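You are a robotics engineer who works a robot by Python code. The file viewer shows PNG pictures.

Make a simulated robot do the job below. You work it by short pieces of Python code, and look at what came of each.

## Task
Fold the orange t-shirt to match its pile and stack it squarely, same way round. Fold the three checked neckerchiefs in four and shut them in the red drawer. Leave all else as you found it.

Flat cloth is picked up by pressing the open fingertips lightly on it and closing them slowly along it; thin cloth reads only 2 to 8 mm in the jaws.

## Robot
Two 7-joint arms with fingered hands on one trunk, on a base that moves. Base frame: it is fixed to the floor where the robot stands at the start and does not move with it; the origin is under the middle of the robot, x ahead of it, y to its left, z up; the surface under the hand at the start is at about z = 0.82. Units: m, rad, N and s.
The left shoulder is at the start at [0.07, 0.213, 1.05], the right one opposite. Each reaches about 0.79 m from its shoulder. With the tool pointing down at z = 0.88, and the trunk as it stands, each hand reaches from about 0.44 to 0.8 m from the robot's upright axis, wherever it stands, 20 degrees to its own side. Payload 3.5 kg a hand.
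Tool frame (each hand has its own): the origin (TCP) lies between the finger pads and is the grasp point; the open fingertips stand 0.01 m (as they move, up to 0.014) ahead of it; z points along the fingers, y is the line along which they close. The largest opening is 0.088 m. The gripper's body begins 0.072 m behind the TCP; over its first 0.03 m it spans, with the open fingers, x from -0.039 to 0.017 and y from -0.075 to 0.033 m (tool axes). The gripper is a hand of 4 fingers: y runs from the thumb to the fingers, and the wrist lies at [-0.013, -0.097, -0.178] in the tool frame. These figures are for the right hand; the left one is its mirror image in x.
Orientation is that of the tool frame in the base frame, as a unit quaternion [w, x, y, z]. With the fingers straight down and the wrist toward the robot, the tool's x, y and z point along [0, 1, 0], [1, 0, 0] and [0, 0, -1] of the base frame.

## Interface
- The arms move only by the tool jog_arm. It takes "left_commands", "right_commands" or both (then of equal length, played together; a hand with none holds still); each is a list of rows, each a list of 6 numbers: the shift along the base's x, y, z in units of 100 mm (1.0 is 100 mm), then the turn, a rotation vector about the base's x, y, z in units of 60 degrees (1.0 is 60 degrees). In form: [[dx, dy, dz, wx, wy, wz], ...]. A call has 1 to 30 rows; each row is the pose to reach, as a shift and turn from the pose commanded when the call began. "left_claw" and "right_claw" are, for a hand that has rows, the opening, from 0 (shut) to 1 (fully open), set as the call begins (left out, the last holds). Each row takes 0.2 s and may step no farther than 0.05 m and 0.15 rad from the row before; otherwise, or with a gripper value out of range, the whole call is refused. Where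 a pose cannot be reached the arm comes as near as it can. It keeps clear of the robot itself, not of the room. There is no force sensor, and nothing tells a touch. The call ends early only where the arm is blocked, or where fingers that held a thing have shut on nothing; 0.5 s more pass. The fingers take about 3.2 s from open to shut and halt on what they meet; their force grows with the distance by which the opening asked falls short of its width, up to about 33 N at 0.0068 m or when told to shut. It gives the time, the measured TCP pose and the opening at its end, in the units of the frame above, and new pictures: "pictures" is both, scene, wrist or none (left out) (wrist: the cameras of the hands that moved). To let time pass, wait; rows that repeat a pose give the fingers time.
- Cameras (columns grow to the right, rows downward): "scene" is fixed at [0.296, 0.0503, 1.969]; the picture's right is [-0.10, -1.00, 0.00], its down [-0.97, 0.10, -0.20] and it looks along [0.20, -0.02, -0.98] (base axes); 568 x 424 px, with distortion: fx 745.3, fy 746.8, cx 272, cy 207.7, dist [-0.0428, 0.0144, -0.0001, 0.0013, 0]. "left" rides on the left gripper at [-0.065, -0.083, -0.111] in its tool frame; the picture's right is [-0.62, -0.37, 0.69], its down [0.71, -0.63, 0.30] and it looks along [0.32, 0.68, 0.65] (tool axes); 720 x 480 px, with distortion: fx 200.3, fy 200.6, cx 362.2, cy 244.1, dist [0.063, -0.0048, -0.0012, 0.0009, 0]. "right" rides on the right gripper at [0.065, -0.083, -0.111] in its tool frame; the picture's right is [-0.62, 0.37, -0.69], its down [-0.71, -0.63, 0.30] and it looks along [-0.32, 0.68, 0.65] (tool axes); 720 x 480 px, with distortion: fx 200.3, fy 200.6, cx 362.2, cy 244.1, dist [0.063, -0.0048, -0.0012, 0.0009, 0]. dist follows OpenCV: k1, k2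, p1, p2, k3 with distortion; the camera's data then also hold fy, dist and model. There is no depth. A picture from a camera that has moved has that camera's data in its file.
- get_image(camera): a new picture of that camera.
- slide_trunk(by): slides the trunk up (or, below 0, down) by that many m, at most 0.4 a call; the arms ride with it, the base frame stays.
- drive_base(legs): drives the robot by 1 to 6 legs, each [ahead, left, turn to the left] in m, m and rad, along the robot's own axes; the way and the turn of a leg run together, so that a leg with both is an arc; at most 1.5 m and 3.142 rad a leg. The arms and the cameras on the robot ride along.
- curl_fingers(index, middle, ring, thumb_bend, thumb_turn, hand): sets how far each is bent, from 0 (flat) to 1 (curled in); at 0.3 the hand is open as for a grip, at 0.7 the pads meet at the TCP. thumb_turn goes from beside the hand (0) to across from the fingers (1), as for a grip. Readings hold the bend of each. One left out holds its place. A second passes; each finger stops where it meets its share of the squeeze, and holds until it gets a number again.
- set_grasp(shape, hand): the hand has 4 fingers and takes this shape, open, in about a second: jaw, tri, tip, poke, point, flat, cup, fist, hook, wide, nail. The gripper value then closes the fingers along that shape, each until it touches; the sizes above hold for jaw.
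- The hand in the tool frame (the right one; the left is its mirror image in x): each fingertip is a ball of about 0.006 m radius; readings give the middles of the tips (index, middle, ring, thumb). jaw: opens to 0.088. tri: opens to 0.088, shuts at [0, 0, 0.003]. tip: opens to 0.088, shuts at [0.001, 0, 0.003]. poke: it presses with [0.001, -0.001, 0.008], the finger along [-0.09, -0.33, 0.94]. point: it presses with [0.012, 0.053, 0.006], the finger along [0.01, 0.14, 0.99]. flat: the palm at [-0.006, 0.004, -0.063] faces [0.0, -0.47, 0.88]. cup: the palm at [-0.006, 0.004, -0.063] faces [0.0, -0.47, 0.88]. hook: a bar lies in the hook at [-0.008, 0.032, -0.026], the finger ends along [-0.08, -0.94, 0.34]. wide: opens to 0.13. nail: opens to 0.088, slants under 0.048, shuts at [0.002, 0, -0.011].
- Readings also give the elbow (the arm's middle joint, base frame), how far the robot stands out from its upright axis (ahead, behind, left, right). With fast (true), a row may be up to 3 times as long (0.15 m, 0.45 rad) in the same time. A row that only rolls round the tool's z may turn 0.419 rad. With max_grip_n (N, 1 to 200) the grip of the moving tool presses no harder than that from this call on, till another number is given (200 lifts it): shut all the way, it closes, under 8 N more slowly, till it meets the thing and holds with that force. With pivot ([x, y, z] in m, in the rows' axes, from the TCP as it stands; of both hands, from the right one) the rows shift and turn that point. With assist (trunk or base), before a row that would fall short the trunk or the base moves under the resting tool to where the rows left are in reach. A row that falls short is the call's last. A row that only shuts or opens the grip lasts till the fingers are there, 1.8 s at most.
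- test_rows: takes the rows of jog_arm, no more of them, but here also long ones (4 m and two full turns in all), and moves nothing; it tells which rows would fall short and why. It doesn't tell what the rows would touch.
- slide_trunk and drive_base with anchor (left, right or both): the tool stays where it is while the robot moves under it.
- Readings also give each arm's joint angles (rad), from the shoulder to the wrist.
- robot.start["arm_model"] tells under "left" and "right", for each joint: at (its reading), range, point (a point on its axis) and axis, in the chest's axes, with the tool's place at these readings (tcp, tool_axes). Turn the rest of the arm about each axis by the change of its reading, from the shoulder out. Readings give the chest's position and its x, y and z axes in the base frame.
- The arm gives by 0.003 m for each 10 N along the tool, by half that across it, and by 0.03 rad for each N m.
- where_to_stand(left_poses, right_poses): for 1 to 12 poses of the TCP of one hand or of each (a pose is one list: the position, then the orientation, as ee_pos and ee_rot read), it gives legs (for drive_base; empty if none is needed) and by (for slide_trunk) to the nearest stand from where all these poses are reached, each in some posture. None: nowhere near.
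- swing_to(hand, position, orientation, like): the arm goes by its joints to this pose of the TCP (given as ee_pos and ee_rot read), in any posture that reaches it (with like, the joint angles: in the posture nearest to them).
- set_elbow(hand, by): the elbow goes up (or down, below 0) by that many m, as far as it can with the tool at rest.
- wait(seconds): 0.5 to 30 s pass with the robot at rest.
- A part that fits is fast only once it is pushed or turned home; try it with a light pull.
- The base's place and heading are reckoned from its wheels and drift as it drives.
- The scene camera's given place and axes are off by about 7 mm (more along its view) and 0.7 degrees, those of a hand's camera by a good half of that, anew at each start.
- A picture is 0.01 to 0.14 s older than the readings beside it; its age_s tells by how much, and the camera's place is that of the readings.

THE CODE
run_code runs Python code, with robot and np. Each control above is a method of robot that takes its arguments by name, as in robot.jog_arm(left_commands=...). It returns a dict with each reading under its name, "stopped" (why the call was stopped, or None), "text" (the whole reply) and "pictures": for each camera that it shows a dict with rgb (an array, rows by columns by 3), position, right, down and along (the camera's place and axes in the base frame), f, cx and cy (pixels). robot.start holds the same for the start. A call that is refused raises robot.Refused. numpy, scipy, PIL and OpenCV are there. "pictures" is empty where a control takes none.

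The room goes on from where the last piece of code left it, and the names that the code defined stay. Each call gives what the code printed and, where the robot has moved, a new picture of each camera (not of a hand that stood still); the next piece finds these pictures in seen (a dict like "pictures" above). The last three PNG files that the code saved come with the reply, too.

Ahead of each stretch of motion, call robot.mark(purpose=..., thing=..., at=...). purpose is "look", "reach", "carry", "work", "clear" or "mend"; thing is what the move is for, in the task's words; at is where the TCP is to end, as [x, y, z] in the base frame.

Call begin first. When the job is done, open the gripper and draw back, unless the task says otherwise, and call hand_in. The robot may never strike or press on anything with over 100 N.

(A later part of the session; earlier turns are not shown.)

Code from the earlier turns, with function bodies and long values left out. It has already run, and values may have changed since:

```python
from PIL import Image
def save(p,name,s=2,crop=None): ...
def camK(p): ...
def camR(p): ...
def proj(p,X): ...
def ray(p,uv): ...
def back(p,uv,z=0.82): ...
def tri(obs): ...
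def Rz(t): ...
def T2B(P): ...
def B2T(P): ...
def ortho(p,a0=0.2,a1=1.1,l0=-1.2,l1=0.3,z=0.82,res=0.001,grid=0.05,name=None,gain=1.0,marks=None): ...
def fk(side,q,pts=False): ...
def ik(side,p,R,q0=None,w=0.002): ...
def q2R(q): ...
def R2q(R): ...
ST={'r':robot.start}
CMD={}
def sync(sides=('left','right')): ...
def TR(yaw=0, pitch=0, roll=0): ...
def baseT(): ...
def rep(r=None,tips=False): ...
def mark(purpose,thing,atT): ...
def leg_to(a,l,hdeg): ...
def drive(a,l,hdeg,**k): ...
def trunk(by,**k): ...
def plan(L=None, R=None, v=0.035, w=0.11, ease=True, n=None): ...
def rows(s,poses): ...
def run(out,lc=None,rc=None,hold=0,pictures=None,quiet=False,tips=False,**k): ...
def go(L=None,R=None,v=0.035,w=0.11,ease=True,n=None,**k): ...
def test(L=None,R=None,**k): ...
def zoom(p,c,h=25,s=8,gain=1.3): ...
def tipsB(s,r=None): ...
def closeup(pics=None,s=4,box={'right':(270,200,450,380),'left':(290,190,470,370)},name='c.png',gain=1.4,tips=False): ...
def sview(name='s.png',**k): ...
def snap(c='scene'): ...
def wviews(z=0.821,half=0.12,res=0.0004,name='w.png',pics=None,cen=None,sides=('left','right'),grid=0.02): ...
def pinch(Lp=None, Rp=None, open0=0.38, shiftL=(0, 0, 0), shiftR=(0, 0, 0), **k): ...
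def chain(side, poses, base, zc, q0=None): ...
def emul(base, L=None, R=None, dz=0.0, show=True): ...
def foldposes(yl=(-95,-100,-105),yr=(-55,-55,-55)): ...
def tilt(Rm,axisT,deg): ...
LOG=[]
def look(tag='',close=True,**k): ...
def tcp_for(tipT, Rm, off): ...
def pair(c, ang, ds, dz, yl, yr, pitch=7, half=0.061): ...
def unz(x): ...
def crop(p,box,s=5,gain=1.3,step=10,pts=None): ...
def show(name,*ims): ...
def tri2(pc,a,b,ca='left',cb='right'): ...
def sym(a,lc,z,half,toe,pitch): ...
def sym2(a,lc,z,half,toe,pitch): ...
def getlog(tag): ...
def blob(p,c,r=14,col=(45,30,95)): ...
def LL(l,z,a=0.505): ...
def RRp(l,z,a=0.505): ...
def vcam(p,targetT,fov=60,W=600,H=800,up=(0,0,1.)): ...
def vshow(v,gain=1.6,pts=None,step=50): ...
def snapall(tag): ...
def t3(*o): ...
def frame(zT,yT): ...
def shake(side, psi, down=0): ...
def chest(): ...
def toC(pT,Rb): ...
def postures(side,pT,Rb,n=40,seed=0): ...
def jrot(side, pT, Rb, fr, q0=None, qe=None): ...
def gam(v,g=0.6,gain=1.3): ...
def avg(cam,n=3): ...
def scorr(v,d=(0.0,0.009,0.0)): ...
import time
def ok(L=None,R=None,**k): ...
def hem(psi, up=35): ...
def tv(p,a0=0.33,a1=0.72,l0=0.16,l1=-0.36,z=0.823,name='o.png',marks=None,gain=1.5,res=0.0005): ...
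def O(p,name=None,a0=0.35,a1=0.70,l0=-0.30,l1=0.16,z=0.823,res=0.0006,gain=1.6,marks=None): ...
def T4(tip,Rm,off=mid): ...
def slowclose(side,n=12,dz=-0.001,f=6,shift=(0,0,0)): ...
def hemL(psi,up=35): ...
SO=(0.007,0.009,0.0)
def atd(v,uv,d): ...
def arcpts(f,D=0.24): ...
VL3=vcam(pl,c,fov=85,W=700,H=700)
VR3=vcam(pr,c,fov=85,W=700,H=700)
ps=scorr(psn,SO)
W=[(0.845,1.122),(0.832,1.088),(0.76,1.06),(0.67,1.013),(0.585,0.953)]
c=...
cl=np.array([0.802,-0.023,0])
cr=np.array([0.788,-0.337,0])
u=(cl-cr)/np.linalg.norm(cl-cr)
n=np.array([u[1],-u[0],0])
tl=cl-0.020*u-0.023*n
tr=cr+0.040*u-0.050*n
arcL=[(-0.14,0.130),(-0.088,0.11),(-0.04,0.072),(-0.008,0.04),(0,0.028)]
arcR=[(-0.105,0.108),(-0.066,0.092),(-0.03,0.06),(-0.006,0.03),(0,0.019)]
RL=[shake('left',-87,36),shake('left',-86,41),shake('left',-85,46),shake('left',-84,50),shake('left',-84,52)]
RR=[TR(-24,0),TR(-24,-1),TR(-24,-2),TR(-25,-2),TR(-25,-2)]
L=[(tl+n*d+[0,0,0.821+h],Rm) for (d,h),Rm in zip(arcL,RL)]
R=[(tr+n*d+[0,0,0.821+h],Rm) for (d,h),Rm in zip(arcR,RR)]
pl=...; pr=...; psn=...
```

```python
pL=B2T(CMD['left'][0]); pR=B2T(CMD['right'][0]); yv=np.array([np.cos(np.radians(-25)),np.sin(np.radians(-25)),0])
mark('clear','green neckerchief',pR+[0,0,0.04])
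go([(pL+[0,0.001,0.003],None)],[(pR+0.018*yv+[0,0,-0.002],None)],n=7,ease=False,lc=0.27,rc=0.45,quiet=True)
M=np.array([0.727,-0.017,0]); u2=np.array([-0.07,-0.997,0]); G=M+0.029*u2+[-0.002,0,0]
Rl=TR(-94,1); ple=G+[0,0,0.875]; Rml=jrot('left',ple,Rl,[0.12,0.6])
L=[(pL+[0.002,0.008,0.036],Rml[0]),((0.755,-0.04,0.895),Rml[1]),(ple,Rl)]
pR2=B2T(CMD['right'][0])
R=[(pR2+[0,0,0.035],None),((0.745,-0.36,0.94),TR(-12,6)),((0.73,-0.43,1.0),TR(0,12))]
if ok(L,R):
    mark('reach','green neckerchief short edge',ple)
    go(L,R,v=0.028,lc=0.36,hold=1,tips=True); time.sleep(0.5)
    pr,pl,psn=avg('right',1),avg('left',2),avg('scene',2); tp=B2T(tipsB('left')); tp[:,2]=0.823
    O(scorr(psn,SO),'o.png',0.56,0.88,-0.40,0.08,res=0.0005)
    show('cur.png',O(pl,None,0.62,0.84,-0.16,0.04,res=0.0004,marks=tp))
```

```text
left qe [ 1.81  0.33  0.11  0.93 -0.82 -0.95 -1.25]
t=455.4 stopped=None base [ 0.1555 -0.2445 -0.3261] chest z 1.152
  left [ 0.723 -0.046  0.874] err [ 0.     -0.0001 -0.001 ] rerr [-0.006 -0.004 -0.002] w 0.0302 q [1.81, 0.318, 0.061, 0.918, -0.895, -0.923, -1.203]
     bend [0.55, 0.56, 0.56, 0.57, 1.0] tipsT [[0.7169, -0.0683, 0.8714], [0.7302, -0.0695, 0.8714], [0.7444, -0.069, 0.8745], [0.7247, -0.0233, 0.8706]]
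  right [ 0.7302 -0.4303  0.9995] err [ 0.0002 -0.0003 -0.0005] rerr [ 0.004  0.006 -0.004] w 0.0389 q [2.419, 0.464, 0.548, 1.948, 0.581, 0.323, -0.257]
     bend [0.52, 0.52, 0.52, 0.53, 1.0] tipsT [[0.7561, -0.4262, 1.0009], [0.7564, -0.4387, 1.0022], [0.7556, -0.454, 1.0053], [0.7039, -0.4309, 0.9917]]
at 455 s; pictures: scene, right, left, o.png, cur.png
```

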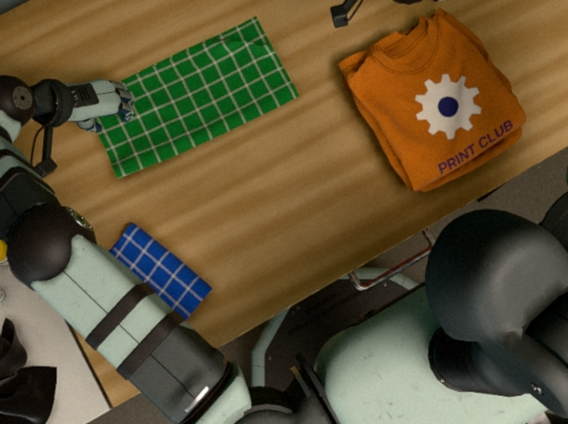

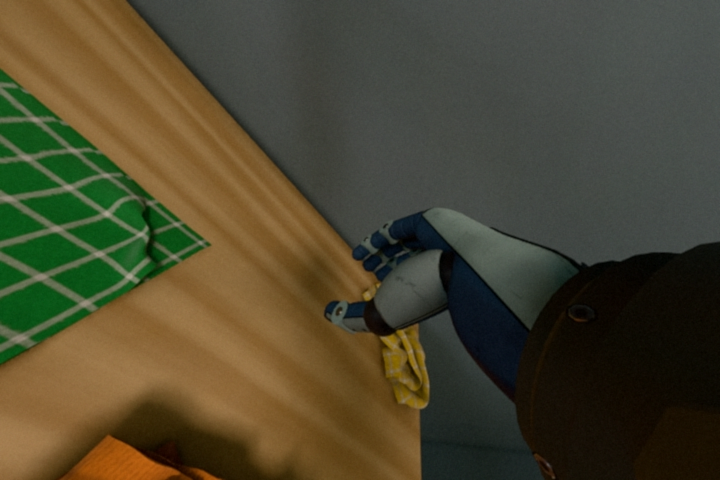

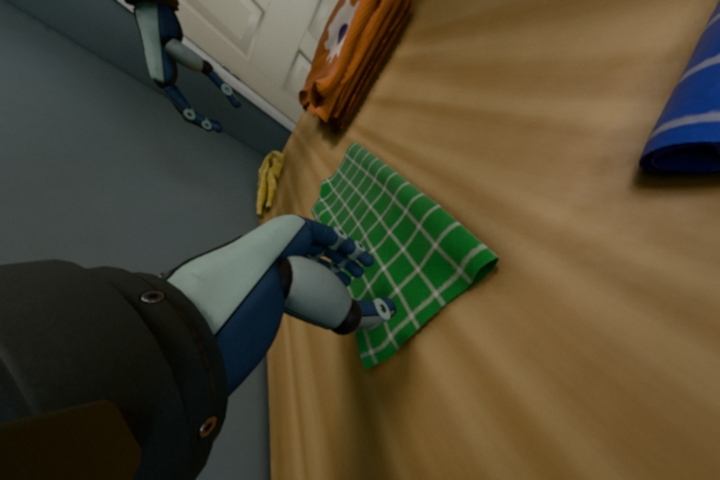

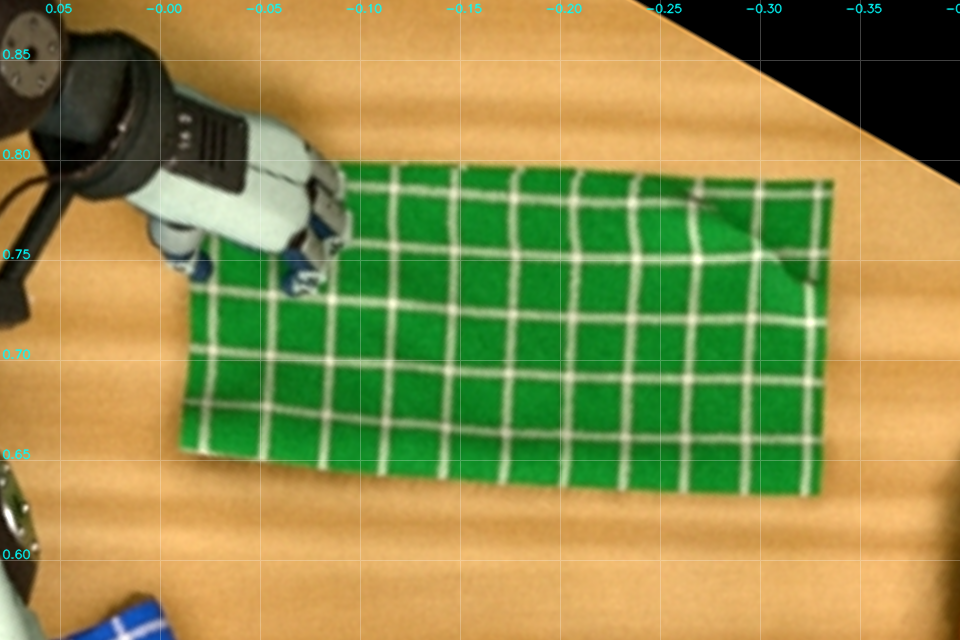

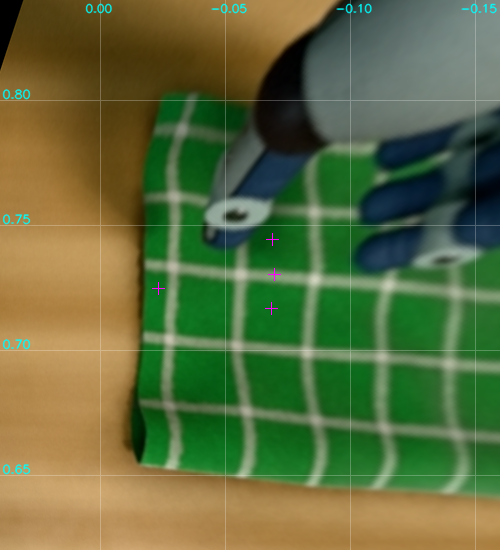

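```python
G=np.array([0.724,-0.048,0])
mark('reach','green neckerchief short edge',G+[0,0,0.83])
go([(G+[0,0,0.848],TR(-94,1)),(G+[0,0,0.8295],TR(-94,0.5))],None,v=0.014,hold=1,tips=True)
slowclose('left',n=9,dz=-0.0015,f=7)
mark('work','green neckerchief (second fold)',G+[0,-0.02,0.89])
go([(G+[0,-0.02,0.89],TR(-94,6))],None,v=0.016,lc=0,max_grip_n=12,hold=1,tips=True)
pr,pl=avg('right',1),avg('left',1)
show('cur.png',vshow(gam(vcam(pl,G+[0,-0.02,0.86],fov=80,W=700,H=700),0.65),1))
```

```text
t=456.6 stopped=None base [ 0.1555 -0.2445 -0.3261] chest z 1.1522
  left [ 0.724  -0.0482  0.8315] err [ 0.     -0.0002  0.002 ] rerr [-0.003 -0.006 -0.004] w 0.0309 q [1.682, 0.305, 0.094, 0.817, -0.864, -0.908, -1.239]
     bend [0.55, 0.56, 0.56, 0.57, 1.0] tipsT [[0.7179, -0.0704, 0.8286], [0.7312, -0.0717, 0.8286], [0.7454, -0.0712, 0.8318], [0.7259, -0.0253, 0.828]]
  right [ 0.7293 -0.4305  0.9999] err [-0.0007 -0.0005 -0.0001] rerr [ 0.004  0.006 -0.004] w 0.0389 q [2.419, 0.464, 0.548, 1.948, 0.581, 0.323, -0.257]
     bend [0.52, 0.52, 0.52, 0.53, 1.0] tipsT [[0.7552, -0.4264, 1.0013], [0.7554, -0.4389, 1.0026], [0.7546, -0.4541, 1.0057], [0.703, -0.431, 0.9921]]
t=460.2 stopped=None base [ 0.1555 -0.2445 -0.3261] chest z 1.152
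  left [ 0.725  -0.0475  0.8317] err [0.001  0.0005 0.0037] rerr [-0.003 -0.008 -0.004] w 0.0 q [1.679, 0.307, 0.098, 0.812, -0.862, -0.911, -1.239]
     bend [0.7, 0.71, 0.72, 0.7, 1.0] tipsT [[0.7202, -0.0505, 0.8272], [0.7347, -0.0507, 0.8281], [0.7481, -0.0476, 0.8311], [0.7268, -0.0397, 0.8283]]
  right [ 0.7295 -0.4299  0.9992] err [-0.0005  0.0001 -0.0008] rerr [ 0.004  0.006 -0.004] w 0.0389 q [2.416, 0.463, 0.548, 1.946, 0.579, 0.325, -0.257]
     bend [0.52, 0.52, 0.52, 0.53, 1.0] tipsT [[0.7554, -0.4258, 1.0006], [0.7557, -0.4383, 1.0019], [0.7549, -0.4535, 1.005], [0.7032, -0.4305, 0.9914]]
t=461.6 stopped=None base [ 0.1555 -0.2445 -0.3261] chest z 1.152
  left [ 0.7244 -0.0677  0.8893] err [ 0.0004  0.0003 -0.0007] rerr [-0.004 -0.003 -0.002] w 0.0 q [1.798, 0.344, 0.155, 0.904, -0.916, -0.955, -1.166]
     bend [0.7, 0.71, 0.72, 0.7, 1.0] tipsT [[0.7216, -0.0693, 0.8875], [0.7332, -0.0716, 0.886], [0.7474, -0.0677, 0.8884], [0.7275, -0.0618, 0.8858]]
  right [ 0.7306 -0.4303  0.9989] err [ 0.0006 -0.0003 -0.0011] rerr [ 0.007 -0.002 -0.004] w 0.0389 q [2.417, 0.468, 0.546, 1.955, 0.574, 0.339, -0.257]
     bend [0.52, 0.52, 0.52, 0.53, 1.0] tipsT [[0.7564, -0.4262, 1.0005], [0.7567, -0.4387, 1.0018], [0.7559, -0.4539, 1.0048], [0.7044, -0.4308, 0.9909]]
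at 463 s; pictures: scene, left, cur.png
```

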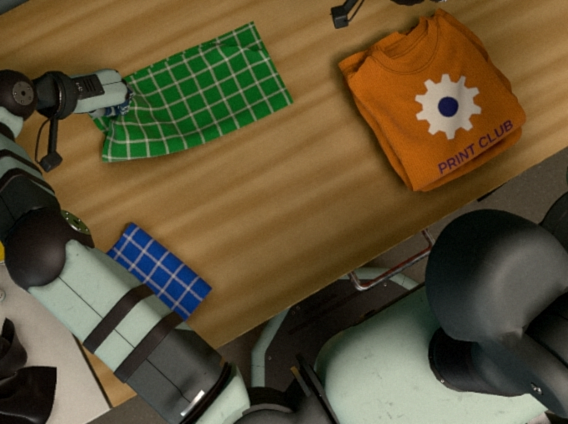

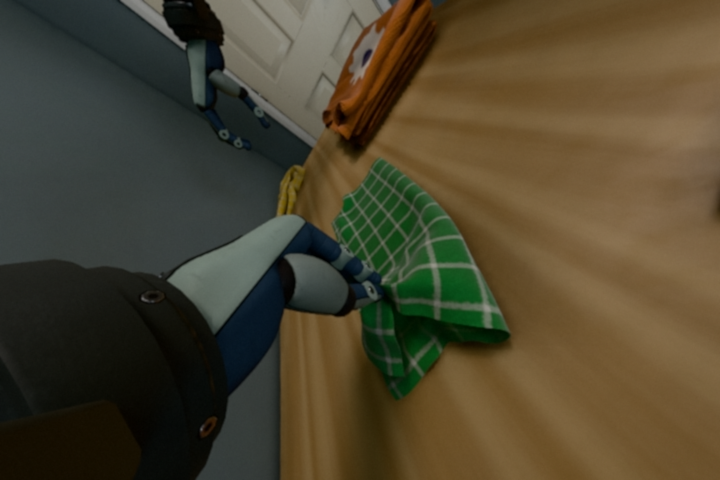

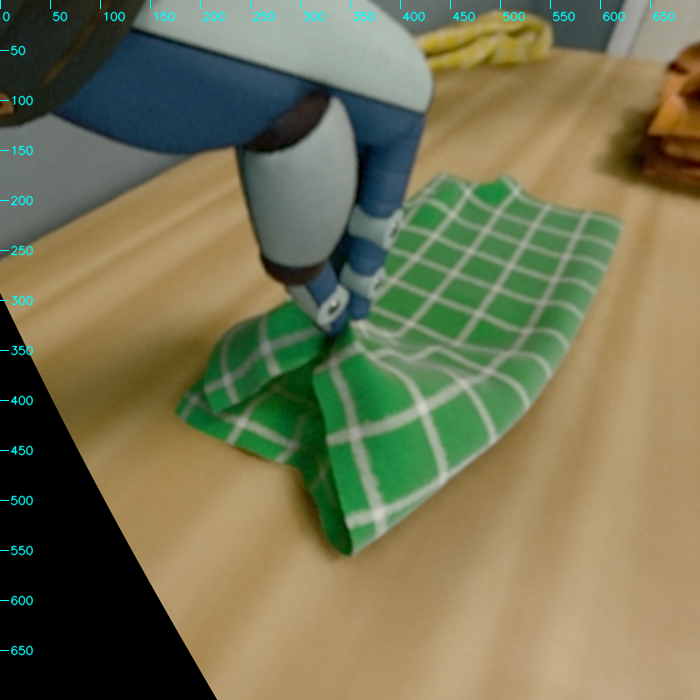

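```python
mark('mend','green neckerchief (one layer only)',G+[0,0,0.835])
go([(G+[0,-0.004,0.85],TR(-94,2)),(G+[0,0,0.8315],TR(-94,0.5))],None,v=0.016,quiet=True)
go([(G+[0,-0.001,0.8325],None)],None,n=6,lc=0.36,quiet=True)
go([(G+[0,-0.006,0.85],None)],None,n=3,lc=0.52,hold=2,tips=True)
pl,psn=avg('left',2),avg('scene',1); tp=B2T(tipsB('left')); tp[:,2]=0.823
show('cur.png',O(pl,None,0.62,0.84,-0.16,0.04,res=0.0003,marks=tp),vshow(gam(vcam(pl,G+[0,-0.02,0.83],fov=70,W=700,H=733),0.65),1))
```

```text
t=468.0 stopped=None base [ 0.1555 -0.2445 -0.3261] chest z 1.152
  left [ 0.7236 -0.054   0.8489] err [-0.0004 -0.     -0.0011] rerr [-0.004 -0.004 -0.002] w 0.0449 q [1.747, 0.291, 0.063, 0.881, -0.878, -0.89, -1.215]
     bend [0.5, 0.49, 0.49, 0.5, 1.0] tipsT [[0.7163, -0.0813, 0.8459], [0.7306, -0.0832, 0.8462], [0.7454, -0.0846, 0.85], [0.726, -0.0234, 0.8466]]
  right [ 0.7309 -0.4302  0.9988] err [ 0.0009 -0.0002 -0.0012] rerr [ 0.007 -0.002 -0.004] w 0.0389 q [2.417, 0.468, 0.546, 1.955, 0.574, 0.339, -0.257]
     bend [0.52, 0.52, 0.52, 0.53, 1.0] tipsT [[0.7568, -0.4261, 1.0004], [0.7571, -0.4386, 1.0017], [0.7562, -0.4538, 1.0047], [0.7047, -0.4307, 0.9908]]
at 468 s; pictures: scene, left, cur.png
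```

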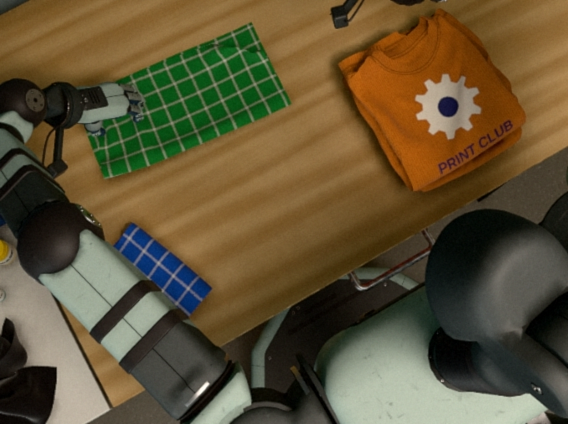

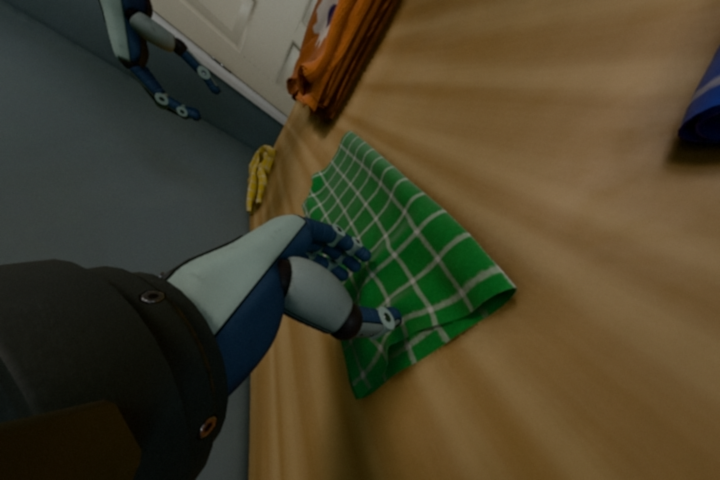

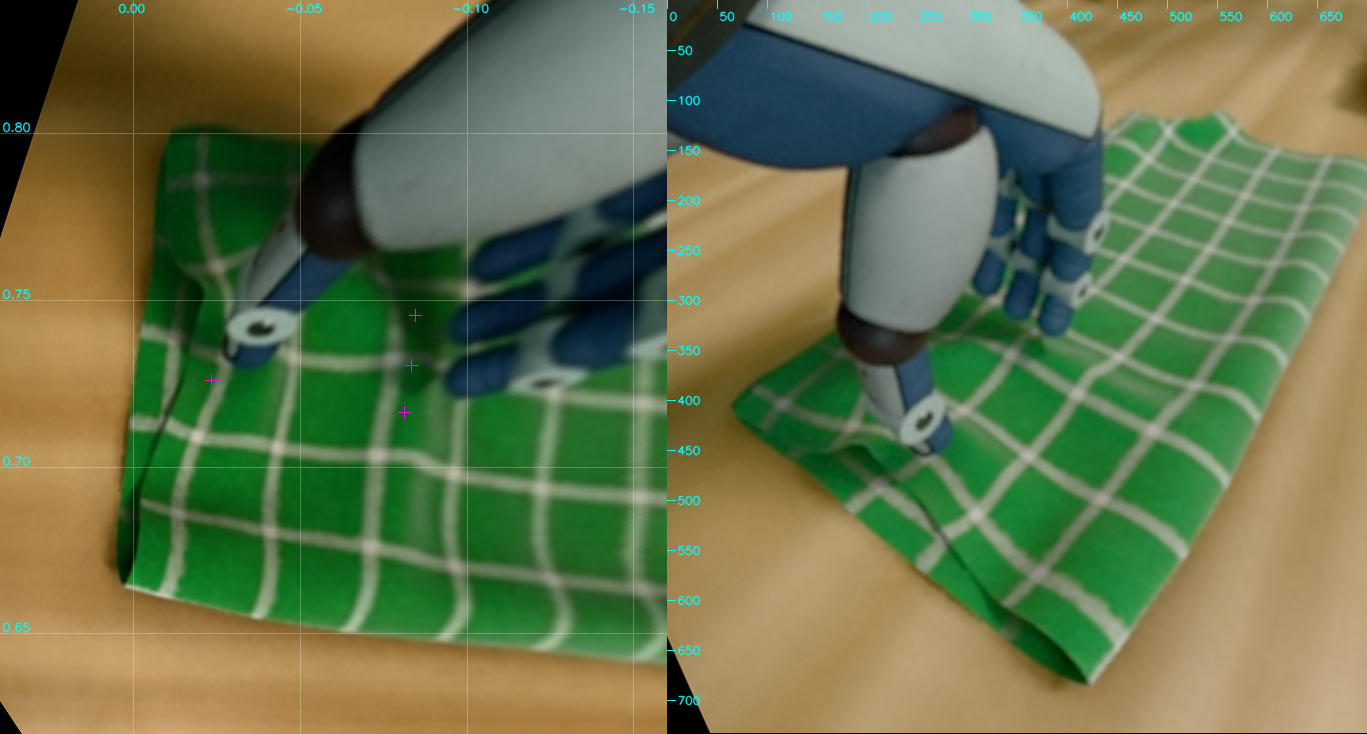

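```python
G=np.array([0.729,-0.0375,0])
mark('mend','green neckerchief short edge',G+[0,0,0.83])
go([(G+[0,0,0.845],TR(-95,1)),(G+[0,0,0.8275],TR(-95,0.5))],None,v=0.014,hold=1,tips=True)
slowclose('left',n=10,dz=-0.002,f=12,shift=(-0.0005,-0.006,0))
mark('work','green neckerchief (second fold)',G+[0,-0.02,0.89])
go([(G+[0,-0.026,0.89],TR(-94,6))],None,v=0.016,hold=1,tips=True)
pr,pl=avg('right',1),avg('left',1)
show('cur.png',vshow(gam(vcam(pl,G+[0,-0.02,0.86],fov=80,W=700,H=700),0.65),1))
```

```text
t=469.2 stopped=None base [ 0.1555 -0.2445 -0.3261] chest z 1.1522
  left [ 0.7294 -0.0377  0.8309] err [ 0.0004 -0.0002  0.0034] rerr [-0.003 -0.006 -0.001] w 0.0454 q [1.623, 0.335, 0.171, 0.71, -0.853, -1.005, -1.248]
     bend [0.49, 0.49, 0.49, 0.5, 1.0] tipsT [[0.7217, -0.0648, 0.8279], [0.736, -0.067, 0.8282], [0.7507, -0.0686, 0.832], [0.7321, -0.0072, 0.8287]]
  right [ 0.7296 -0.4306  0.9995] err [-0.0004 -0.0006 -0.0005] rerr [ 0.008 -0.003 -0.004] w 0.0389 q [2.416, 0.468, 0.546, 1.953, 0.574, 0.339, -0.258]
     bend [0.52, 0.52, 0.52, 0.53, 1.0] tipsT [[0.7555, -0.4265, 1.0011], [0.7558, -0.439, 1.0024], [0.7549, -0.4543, 1.0054], [0.7034, -0.4312, 0.9915]]
t=473.3 stopped=None base [ 0.1555 -0.2445 -0.3261] chest z 1.1521
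  left [ 0.7309 -0.0416  0.831 ] err [0.0024 0.0019 0.0055] rerr [-0.002 -0.008  0.001] w 0.0 q [1.628, 0.323, 0.164, 0.716, -0.85, -0.991, -1.243]
     bend [0.7, 0.72, 0.72, 0.7, 1.0] tipsT [[0.7287, -0.0439, 0.8285], [0.7402, -0.0427, 0.8285], [0.7546, -0.0414, 0.8318], [0.7323, -0.0316, 0.8283]]
  right [ 0.7298 -0.4303  0.9995] err [-0.0002 -0.0003 -0.0005] rerr [ 0.008 -0.003 -0.004] w 0.0389 q [2.414, 0.468, 0.546, 1.95, 0.572, 0.337, -0.258]
     bend [0.52, 0.52, 0.52, 0.53, 1.0] tipsT [[0.7557, -0.4262, 1.0011], [0.7559, -0.4387, 1.0024], [0.7551, -0.4539, 1.0054], [0.7036, -0.4308, 0.9915]]
t=474.9 stopped=None base [ 0.1555 -0.2445 -0.3261] chest z 1.1521
  left [ 0.7293 -0.0633  0.8898] err [ 0.0003  0.0002 -0.0002] rerr [-0.    -0.006  0.005] w 0.0 q [1.777, 0.353, 0.182, 0.862, -0.909, -0.984, -1.161]
     bend [0.7, 0.72, 0.72, 0.7, 1.0] tipsT [[0.724, -0.0642, 0.887], [0.7385, -0.0645, 0.8873], [0.7529, -0.0626, 0.8903], [0.7297, -0.0531, 0.8853]]
  right [ 0.7306 -0.4302  0.9992] err [ 0.0006 -0.0002 -0.0008] rerr [ 0.007 -0.002 -0.004] w 0.0389 q [2.417, 0.468, 0.546, 1.955, 0.574, 0.339, -0.257]
     bend [0.52, 0.52, 0.52, 0.53, 1.0] tipsT [[0.7565, -0.4261, 1.0008], [0.7567, -0.4386, 1.0021], [0.7559, -0.4538, 1.0051], [0.7044, -0.4307, 0.9912]]
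at 475 s; pictures: scene, left, cur.png
```

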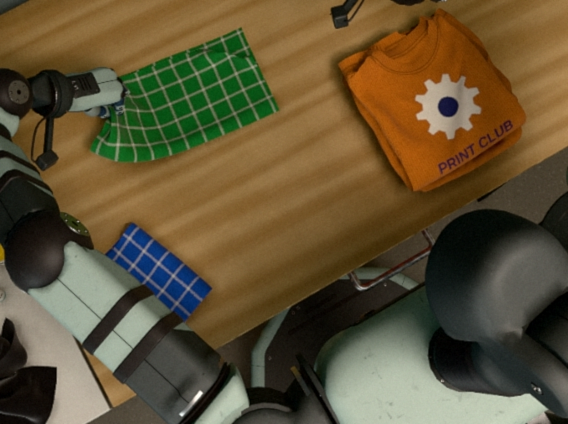

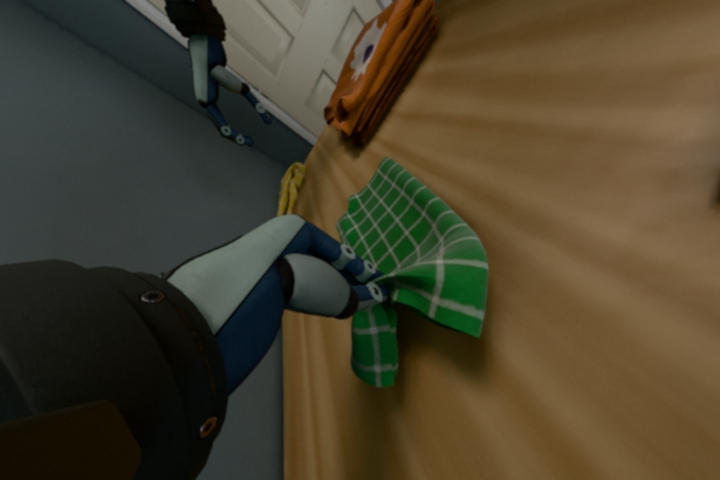

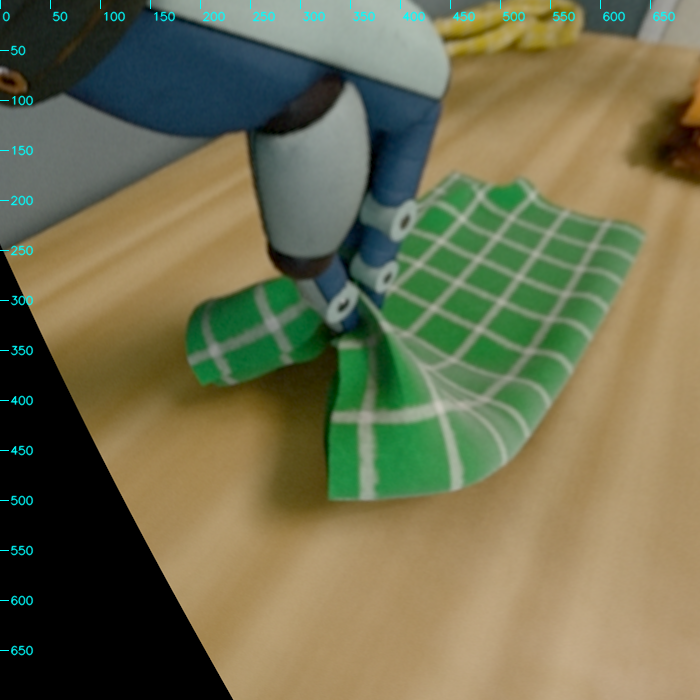

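```python
L=[((0.725,-0.12,0.99),TR(-94,10)),((0.715,-0.16,1.085),TR(-93,12)),((0.62,-0.11,1.115),TR(-92,12)),((0.48,-0.06,1.112),TR(-90,10))]
lay=[((0.475,-0.075,1.065),TR(-90,8)),((0.475,-0.15,1.03),TR(-90,4)),((0.475,-0.23,0.975),TR(-90,0)),((0.475,-0.295,0.915),TR(-90,0))]
print(chain('left',L+lay,baseT(),1.152)[2].round(2)); print(ok(L+lay,None))
if ok(L,None):
    mark('carry','green neckerchief',L[-1][0])
    go(L,None,v=0.028,hold=2); time.sleep(1.5)
    pr,pl,psn=avg('right',1),avg('left',1),avg('scene',1); c=(0.48,-0.07,0.97)
    show('cur.png',vshow(gam(vcam(pl,c,fov=70,W=700,H=700),0.65),1),vshow(gam(vcam(psn,c,fov=16,W=700,H=700,up=(1,0,0)),0.7),1))
```

```text
[[ 1.98  0.33  0.26  1.   -0.91 -1.01 -1.01]
 [ 2.16  0.31  0.35  1.06 -0.88 -1.06 -0.85]
 [ 2.6   0.39  0.03  1.62 -0.9  -0.92 -1.  ]
 [ 2.95  0.1  -0.6   2.19 -1.24 -0.86 -1.24]
 [ 2.85  0.02 -0.59  2.31 -1.16 -0.72 -1.42]
 [ 2.8  -0.19 -0.36  2.38 -1.12 -0.44 -1.33]
 [ 2.71 -0.38 -0.04  2.32 -1.01 -0.13 -1.15]
 [ 2.52 -0.38  0.25  2.19 -0.72  0.07 -1.04]]
True
t=480.6 stopped=None base [ 0.1555 -0.2445 -0.3261] chest z 1.1514
  left [ 0.4799 -0.06    1.1114] err [-0.0001 -0.     -0.0006] rerr [-0.005  0.001 -0.003] w 0.0 q [2.962, 0.108, -0.585, 2.199, -1.22, -0.853, -1.241]
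  right [ 0.7307 -0.4303  0.999 ] err [ 0.0007 -0.0003 -0.001 ] rerr [ 0.007 -0.002 -0.004] w 0.0389 q [2.416, 0.468, 0.546, 1.95, 0.574, 0.335, -0.258]
at 481 s; pictures: scene, left, cur.png
```

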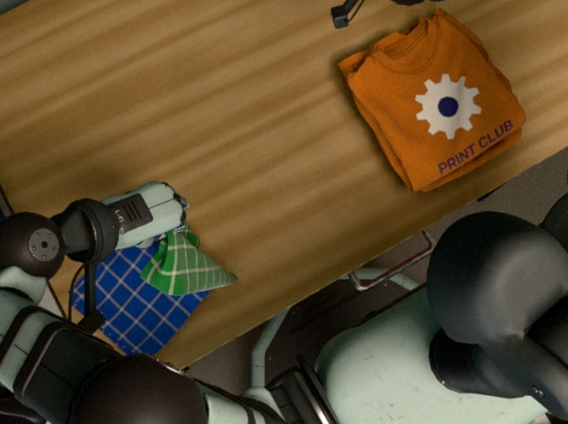

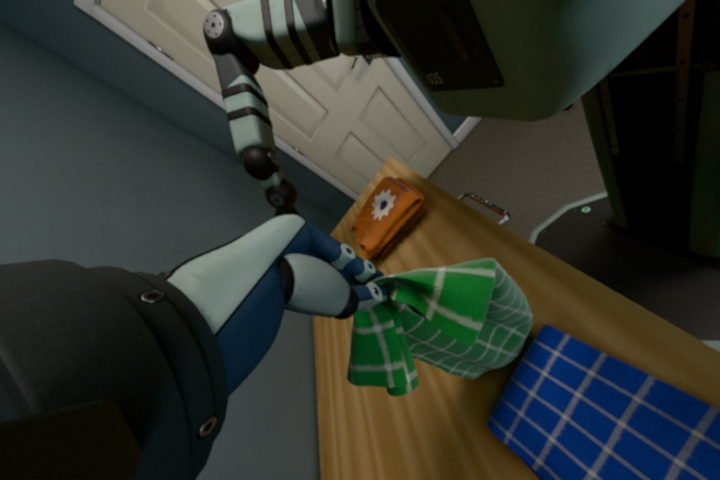

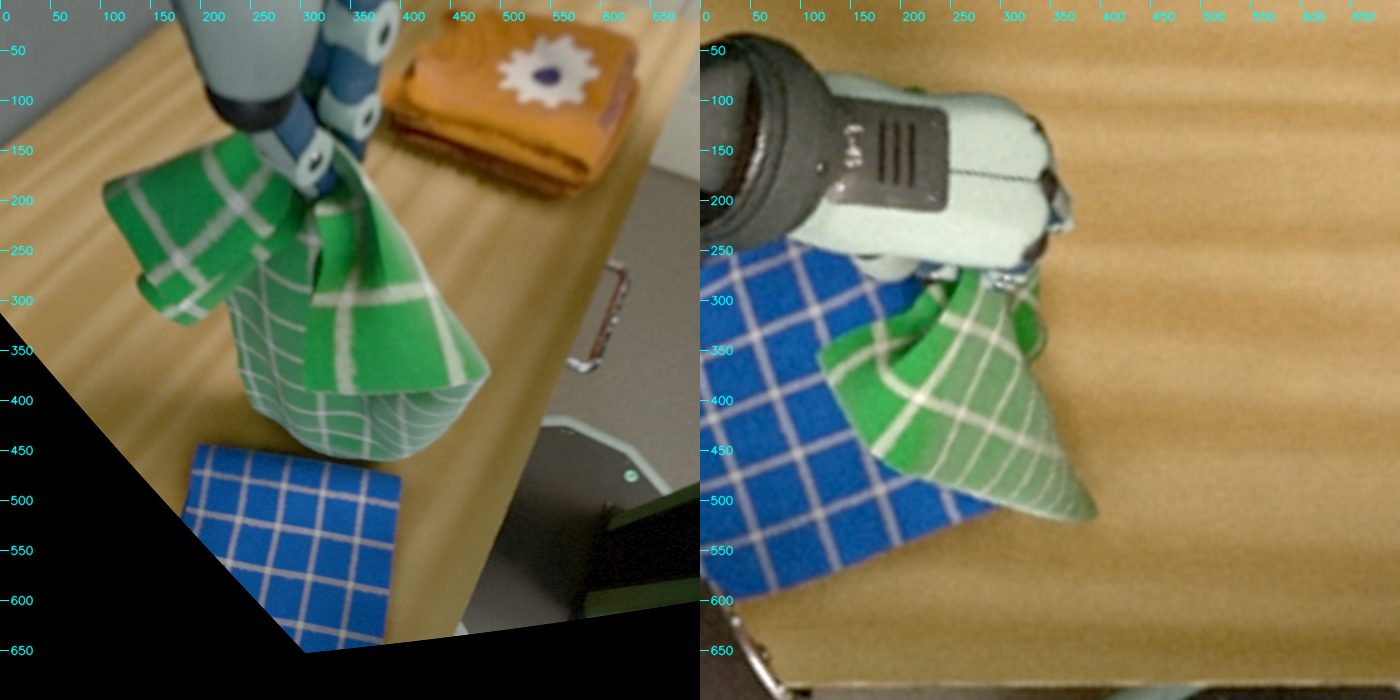

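```python
lay=[((0.48,-0.09,1.085),TR(-90,9)),((0.48,-0.115,1.055),TR(-90,8)),((0.48,-0.18,1.025),TR(-90,4)),((0.48,-0.25,0.975),TR(-90,2)),((0.48,-0.305,0.92),TR(-90,2))]
if ok(lay,None):
    mark('work','green neckerchief (second fold)',lay[-1][0])
    go(lay,None,v=0.02,hold=2); time.sleep(1)
    pr,pl,psn=avg('right',1),avg('left',2),avg('scene',2); c=(0.48,-0.22,0.85)
    show('cur.png',vshow(gam(vcam(pl,c,fov=85,W=700,H=700),0.65),1),O(scorr(psn,SO),None,0.33,0.68,-0.40,0.02,res=0.0005))
```

```text
t=485.8 stopped=None base [ 0.1555 -0.2445 -0.3261] chest z 1.1517
  left [ 0.4801 -0.3045  0.9192] err [ 0.0001  0.0005 -0.0008] rerr [-0.003 -0.004 -0.   ] w 0.0 q [2.436, -0.155, 0.443, 2.18, -0.443, 0.042, -1.112]
  right [ 0.7306 -0.4314  0.9988] err [ 0.0006 -0.0014 -0.0012] rerr [ 0.007 -0.002 -0.004] w 0.0389 q [2.416, 0.468, 0.546, 1.951, 0.574, 0.337, -0.258]
at 486 s; pictures: scene, left, cur.png
```

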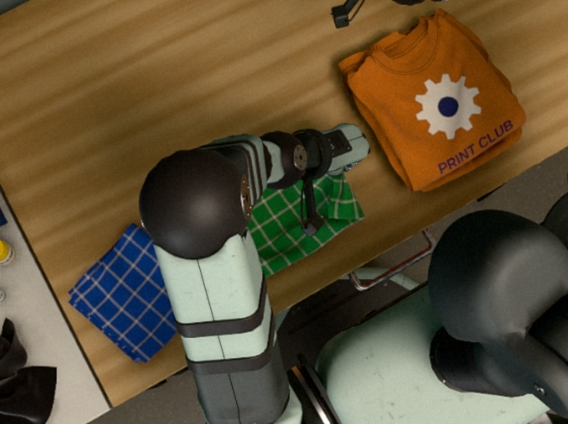

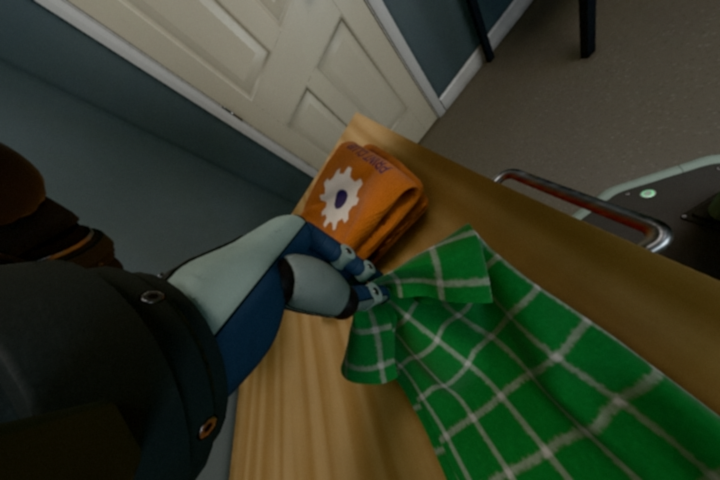

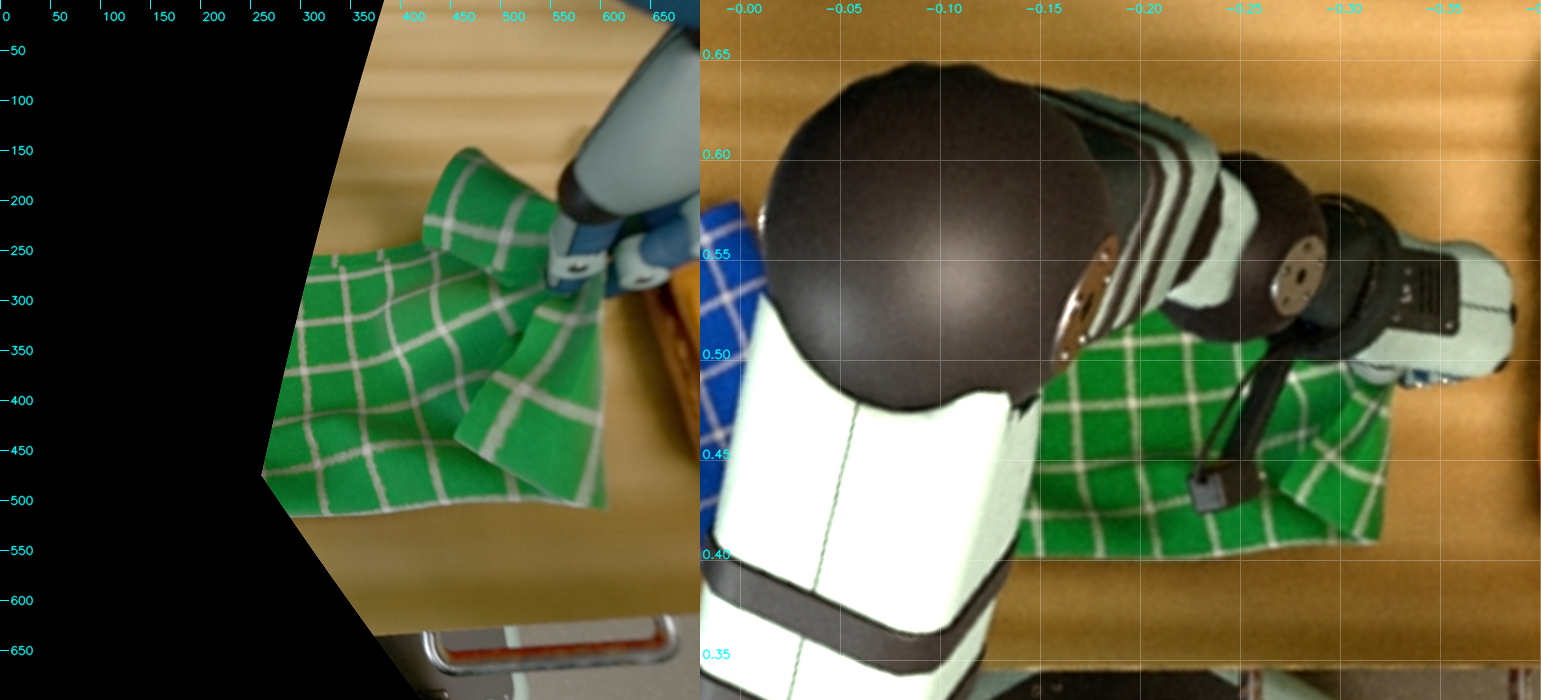

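```python
rep(tips=True)
psn=avg('scene',3); pl=avg('left',3); pr=avg('right',3)
im1=O(scorr(psn,SO),None,0.35,0.85,-0.5,0.2,res=0.001)
show('a.png',im1)
Image.fromarray(np.clip(pl['rgb']*1.3,0,255).astype(np.uint8)).resize((1440,960),Image.BICUBIC).save('b.png')
Image.fromarray(np.clip(pr['rgb']*1.3,0,255).astype(np.uint8)).resize((1440,960),Image.BICUBIC).save('c.png')
```

```text
t=485.8 stopped=None base [ 0.1555 -0.2445 -0.3261] chest z 1.1517
  left [ 0.4801 -0.3045  0.9192] err [ 0.0001  0.0005 -0.0008] rerr [-0.003 -0.004 -0.   ] w 0.0 q [2.436, -0.155, 0.443, 2.18, -0.443, 0.042, -1.112]
     bend [0.7, 0.72, 0.72, 0.7, 1.0] tipsT [[0.4749, -0.3056, 0.9163], [0.4894, -0.3049, 0.9167], [0.5037, -0.3023, 0.9198], [0.4799, -0.2941, 0.9154]]
  right [ 0.7306 -0.4314  0.9988] err [ 0.0006 -0.0014 -0.0012] rerr [ 0.007 -0.002 -0.004] w 0.0389 q [2.416, 0.468, 0.546, 1.951, 0.574, 0.337, -0.258]
     bend [0.52, 0.52, 0.52, 0.53, 1.0] tipsT [[0.7565, -0.4273, 1.0004], [0.7568, -0.4398, 1.0017], [0.7559, -0.455, 1.0047], [0.7044, -0.4319, 0.9908]]
at 486 s; pictures: a.png, b.png, c.png
```

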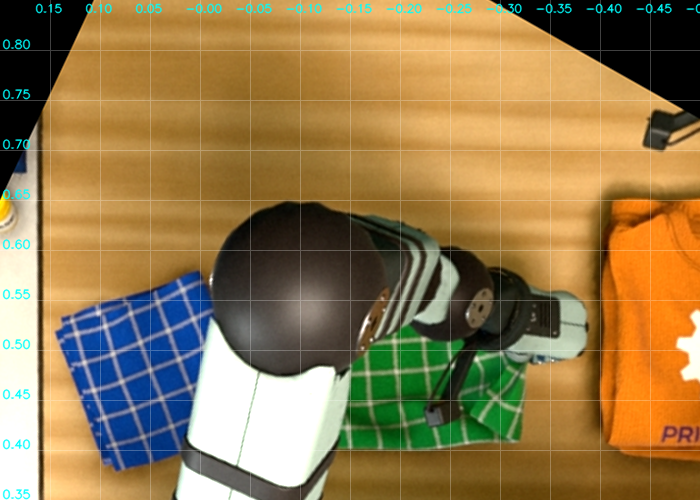

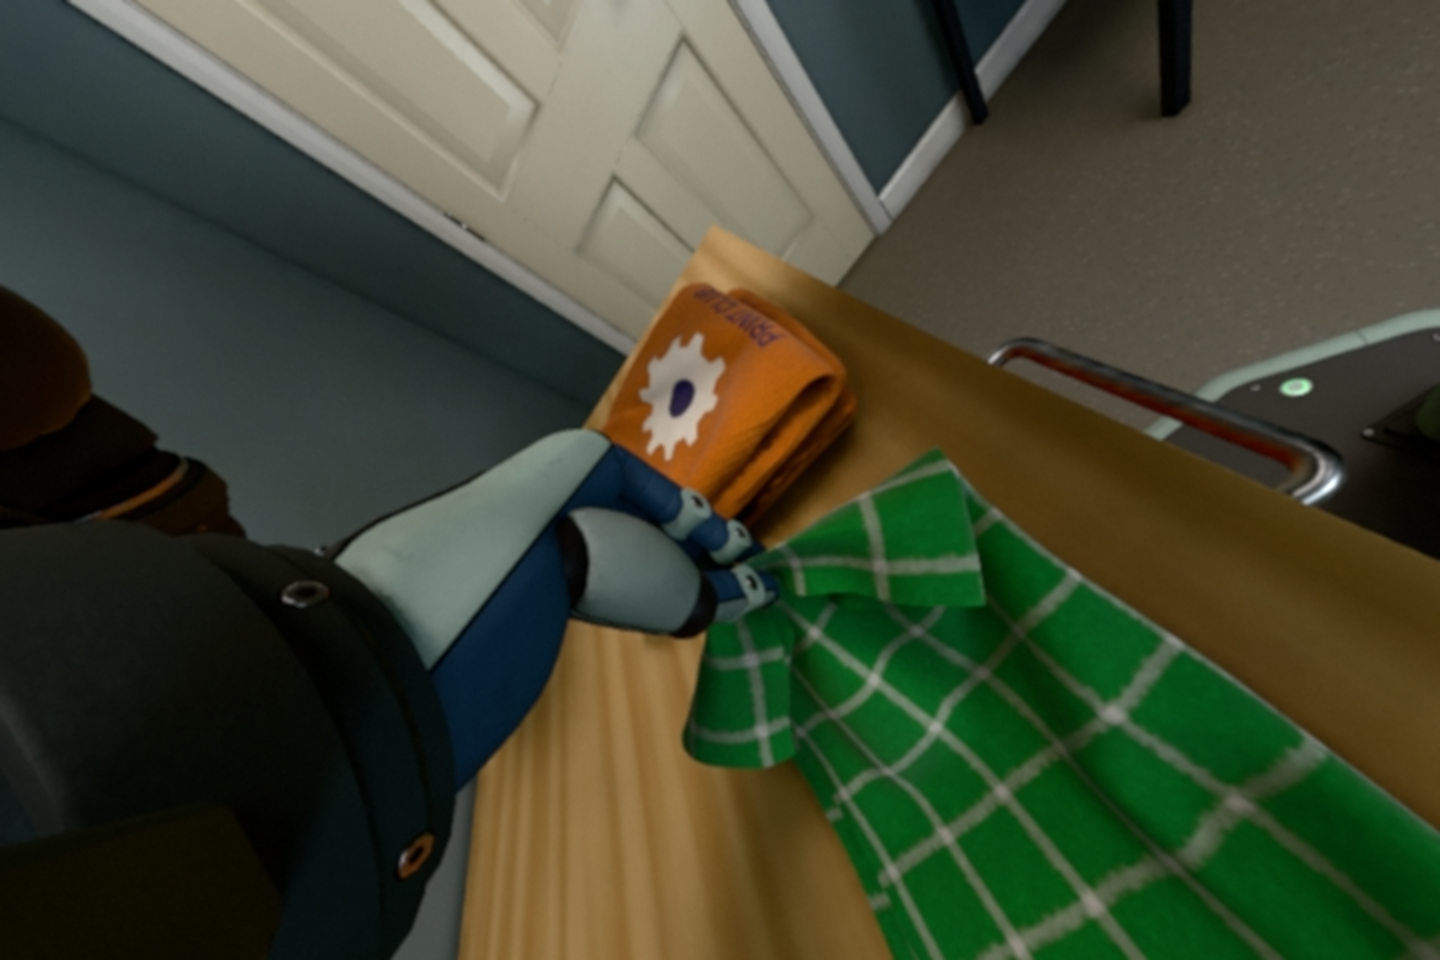

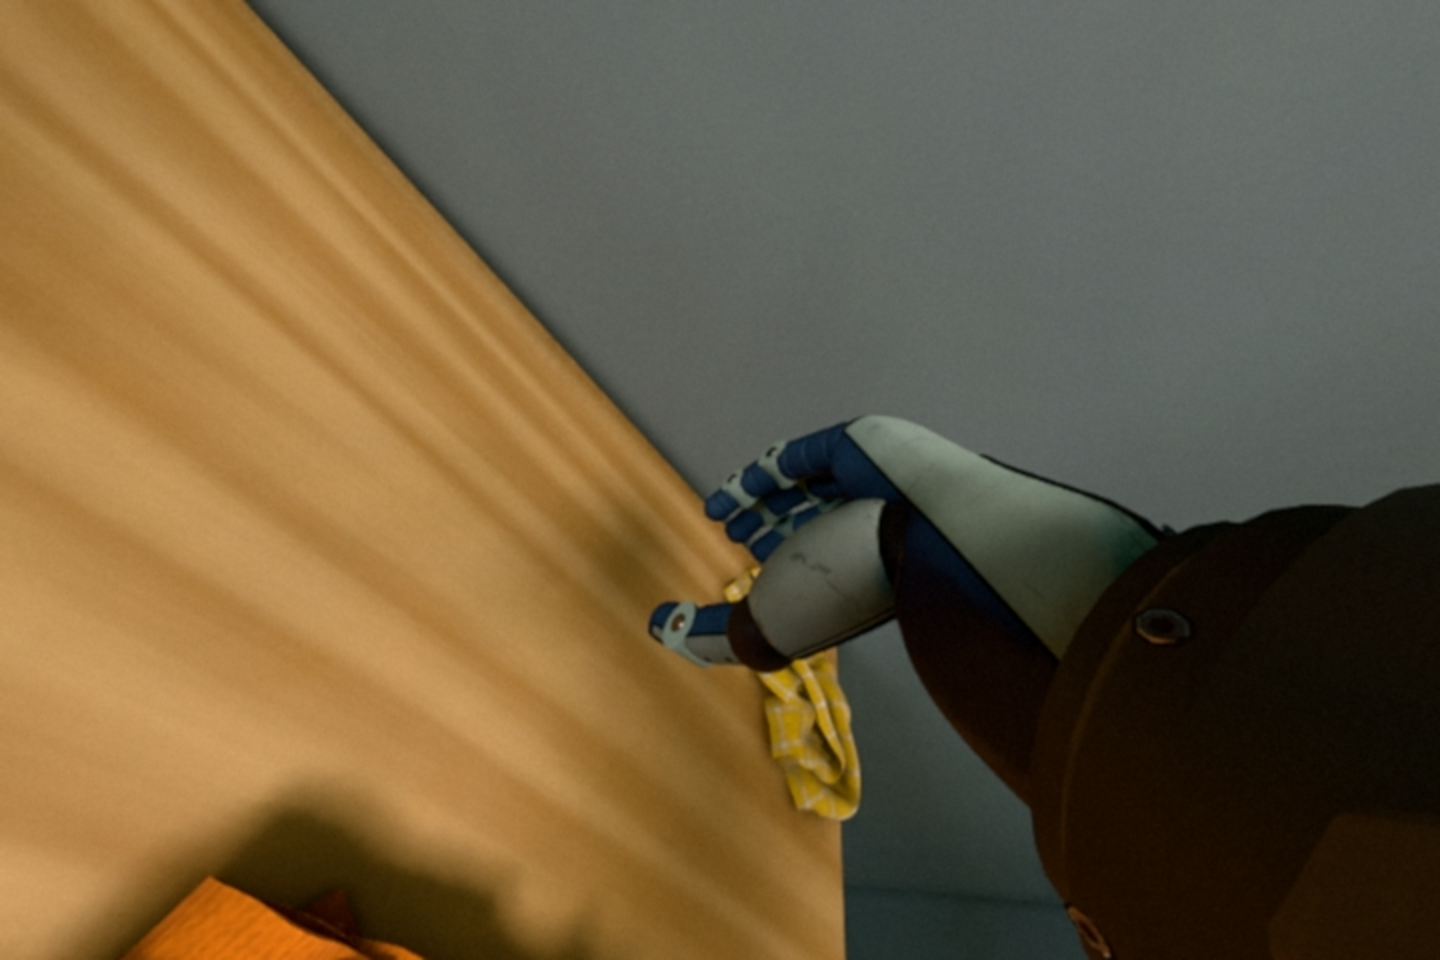

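```python
im1=O(gam(pl),None,0.35,0.62,-0.38,-0.05,res=0.0005,gain=1.0)
im2=O(scorr(psn,SO),None,0.35,0.62,-0.38,-0.05,res=0.0005)
show('a.png',im1,im2)
print([ (i,x[0]) for i,x in enumerate(LOG)][-15:])
```

```text
[(26, 'blue dragged'), (27, 'blue pinched'), (28, 'blue hanging'), (29, 'blue hang2'), (30, 'blue hang3'), (31, 'blue hang4'), (32, 'blue L grip'), (33, 'blue spread'), (34, 'blue hang5'), (35, 'blue hang6'), (36, 'blue tail'), (37, 'blue half laid'), (38, 'blue half laid'), (39, 'green look'), (40, 'green half laid')]
at 486 s; pictures: a.png
```

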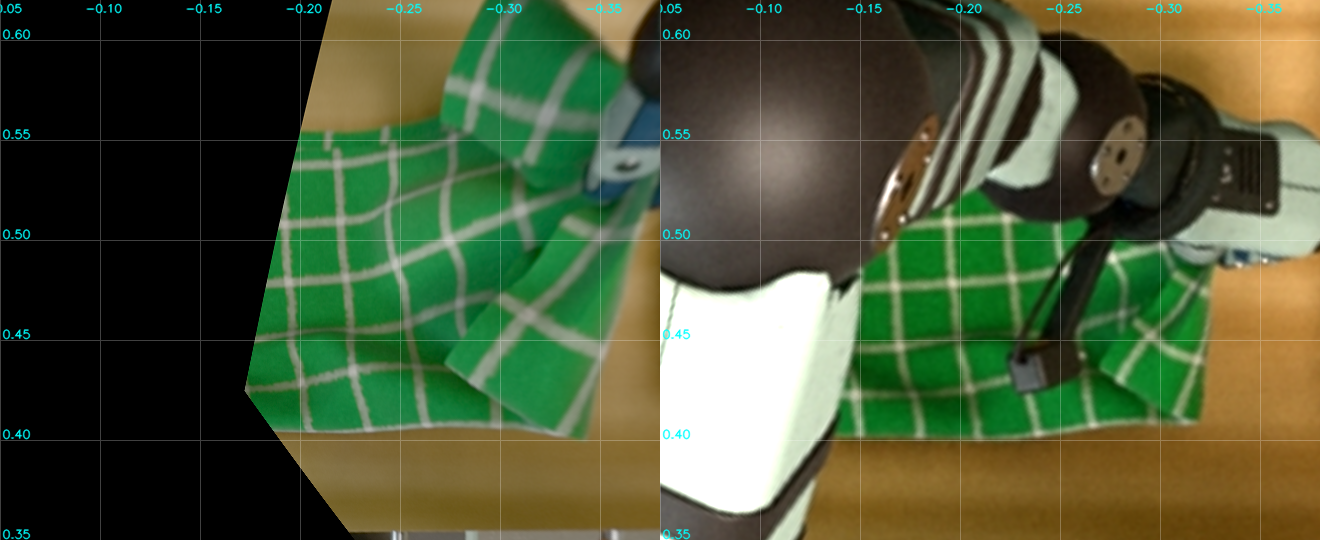

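```python
ps=scorr(psn,SO)
def sp(a,l,z=0.823): return proj(ps,T2B(np.array([[a,l,z]])))[0]
for uvL,al in [((985/2,605/2),(0.433,-0.27)),((940/2,450/2),(0.41,-0.32)),((1175/2,640/2),(0.404,-0.239)),((1075/2,575/2),(0.408,-0.266)),((1315/2,745/2),(0.402,-0.21)),((990/2,515/2),(0.41,-0.29))]:
    print(t3((pl,uvL),(ps,sp(*al))), B2T(back(pl,uvL,0.823)))
print(B2T(pl['position']))
v=vcam(gam(pl),(0.46,-0.29,0.87),60,900,900,up=(1,0,0.))
show('a.png',vshow(v,1.0))
```

```text
[ 0.4349 -0.2691  0.8305] [0.0029 0.0029] dist to hands [0.106 0.377]
[ 0.4349 -0.2691  0.8305] [[ 0.4387 -0.2716  0.823 ]]
[ 0.4042 -0.3097  0.8719] [0.0004 0.0004] dist to hands [0.09  0.371]
[ 0.4042 -0.3097  0.8719] [[ 0.4005 -0.3389  0.823 ]]
[ 0.4045 -0.2363  0.8258] [0.0025 0.0025] dist to hands [0.138 0.418]
[ 0.4045 -0.2363  0.8258] [[ 0.4052 -0.2341  0.823 ]]
[ 0.4082 -0.2659  0.8148] [0.0015 0.0015] dist to hands [0.133 0.406]
[ 0.4082 -0.2659  0.8148] [[ 0.4079 -0.2627  0.823 ]]
[ 0.4034 -0.207   0.832 ] [0.0031 0.0031] dist to hands [0.152 0.43 ]
[ 0.4034 -0.207   0.832 ] [[ 0.4054 -0.2044  0.823 ]]
[ 0.4087 -0.2861  0.851 ] [0.0021 0.0021] dist to hands [0.1   0.383]
[ 0.4087 -0.2861  0.851 ] [[ 0.4098 -0.2985  0.823 ]]
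[ 0.4145 -0.2167  1.0265]
at 486 s; pictures: a.png
```

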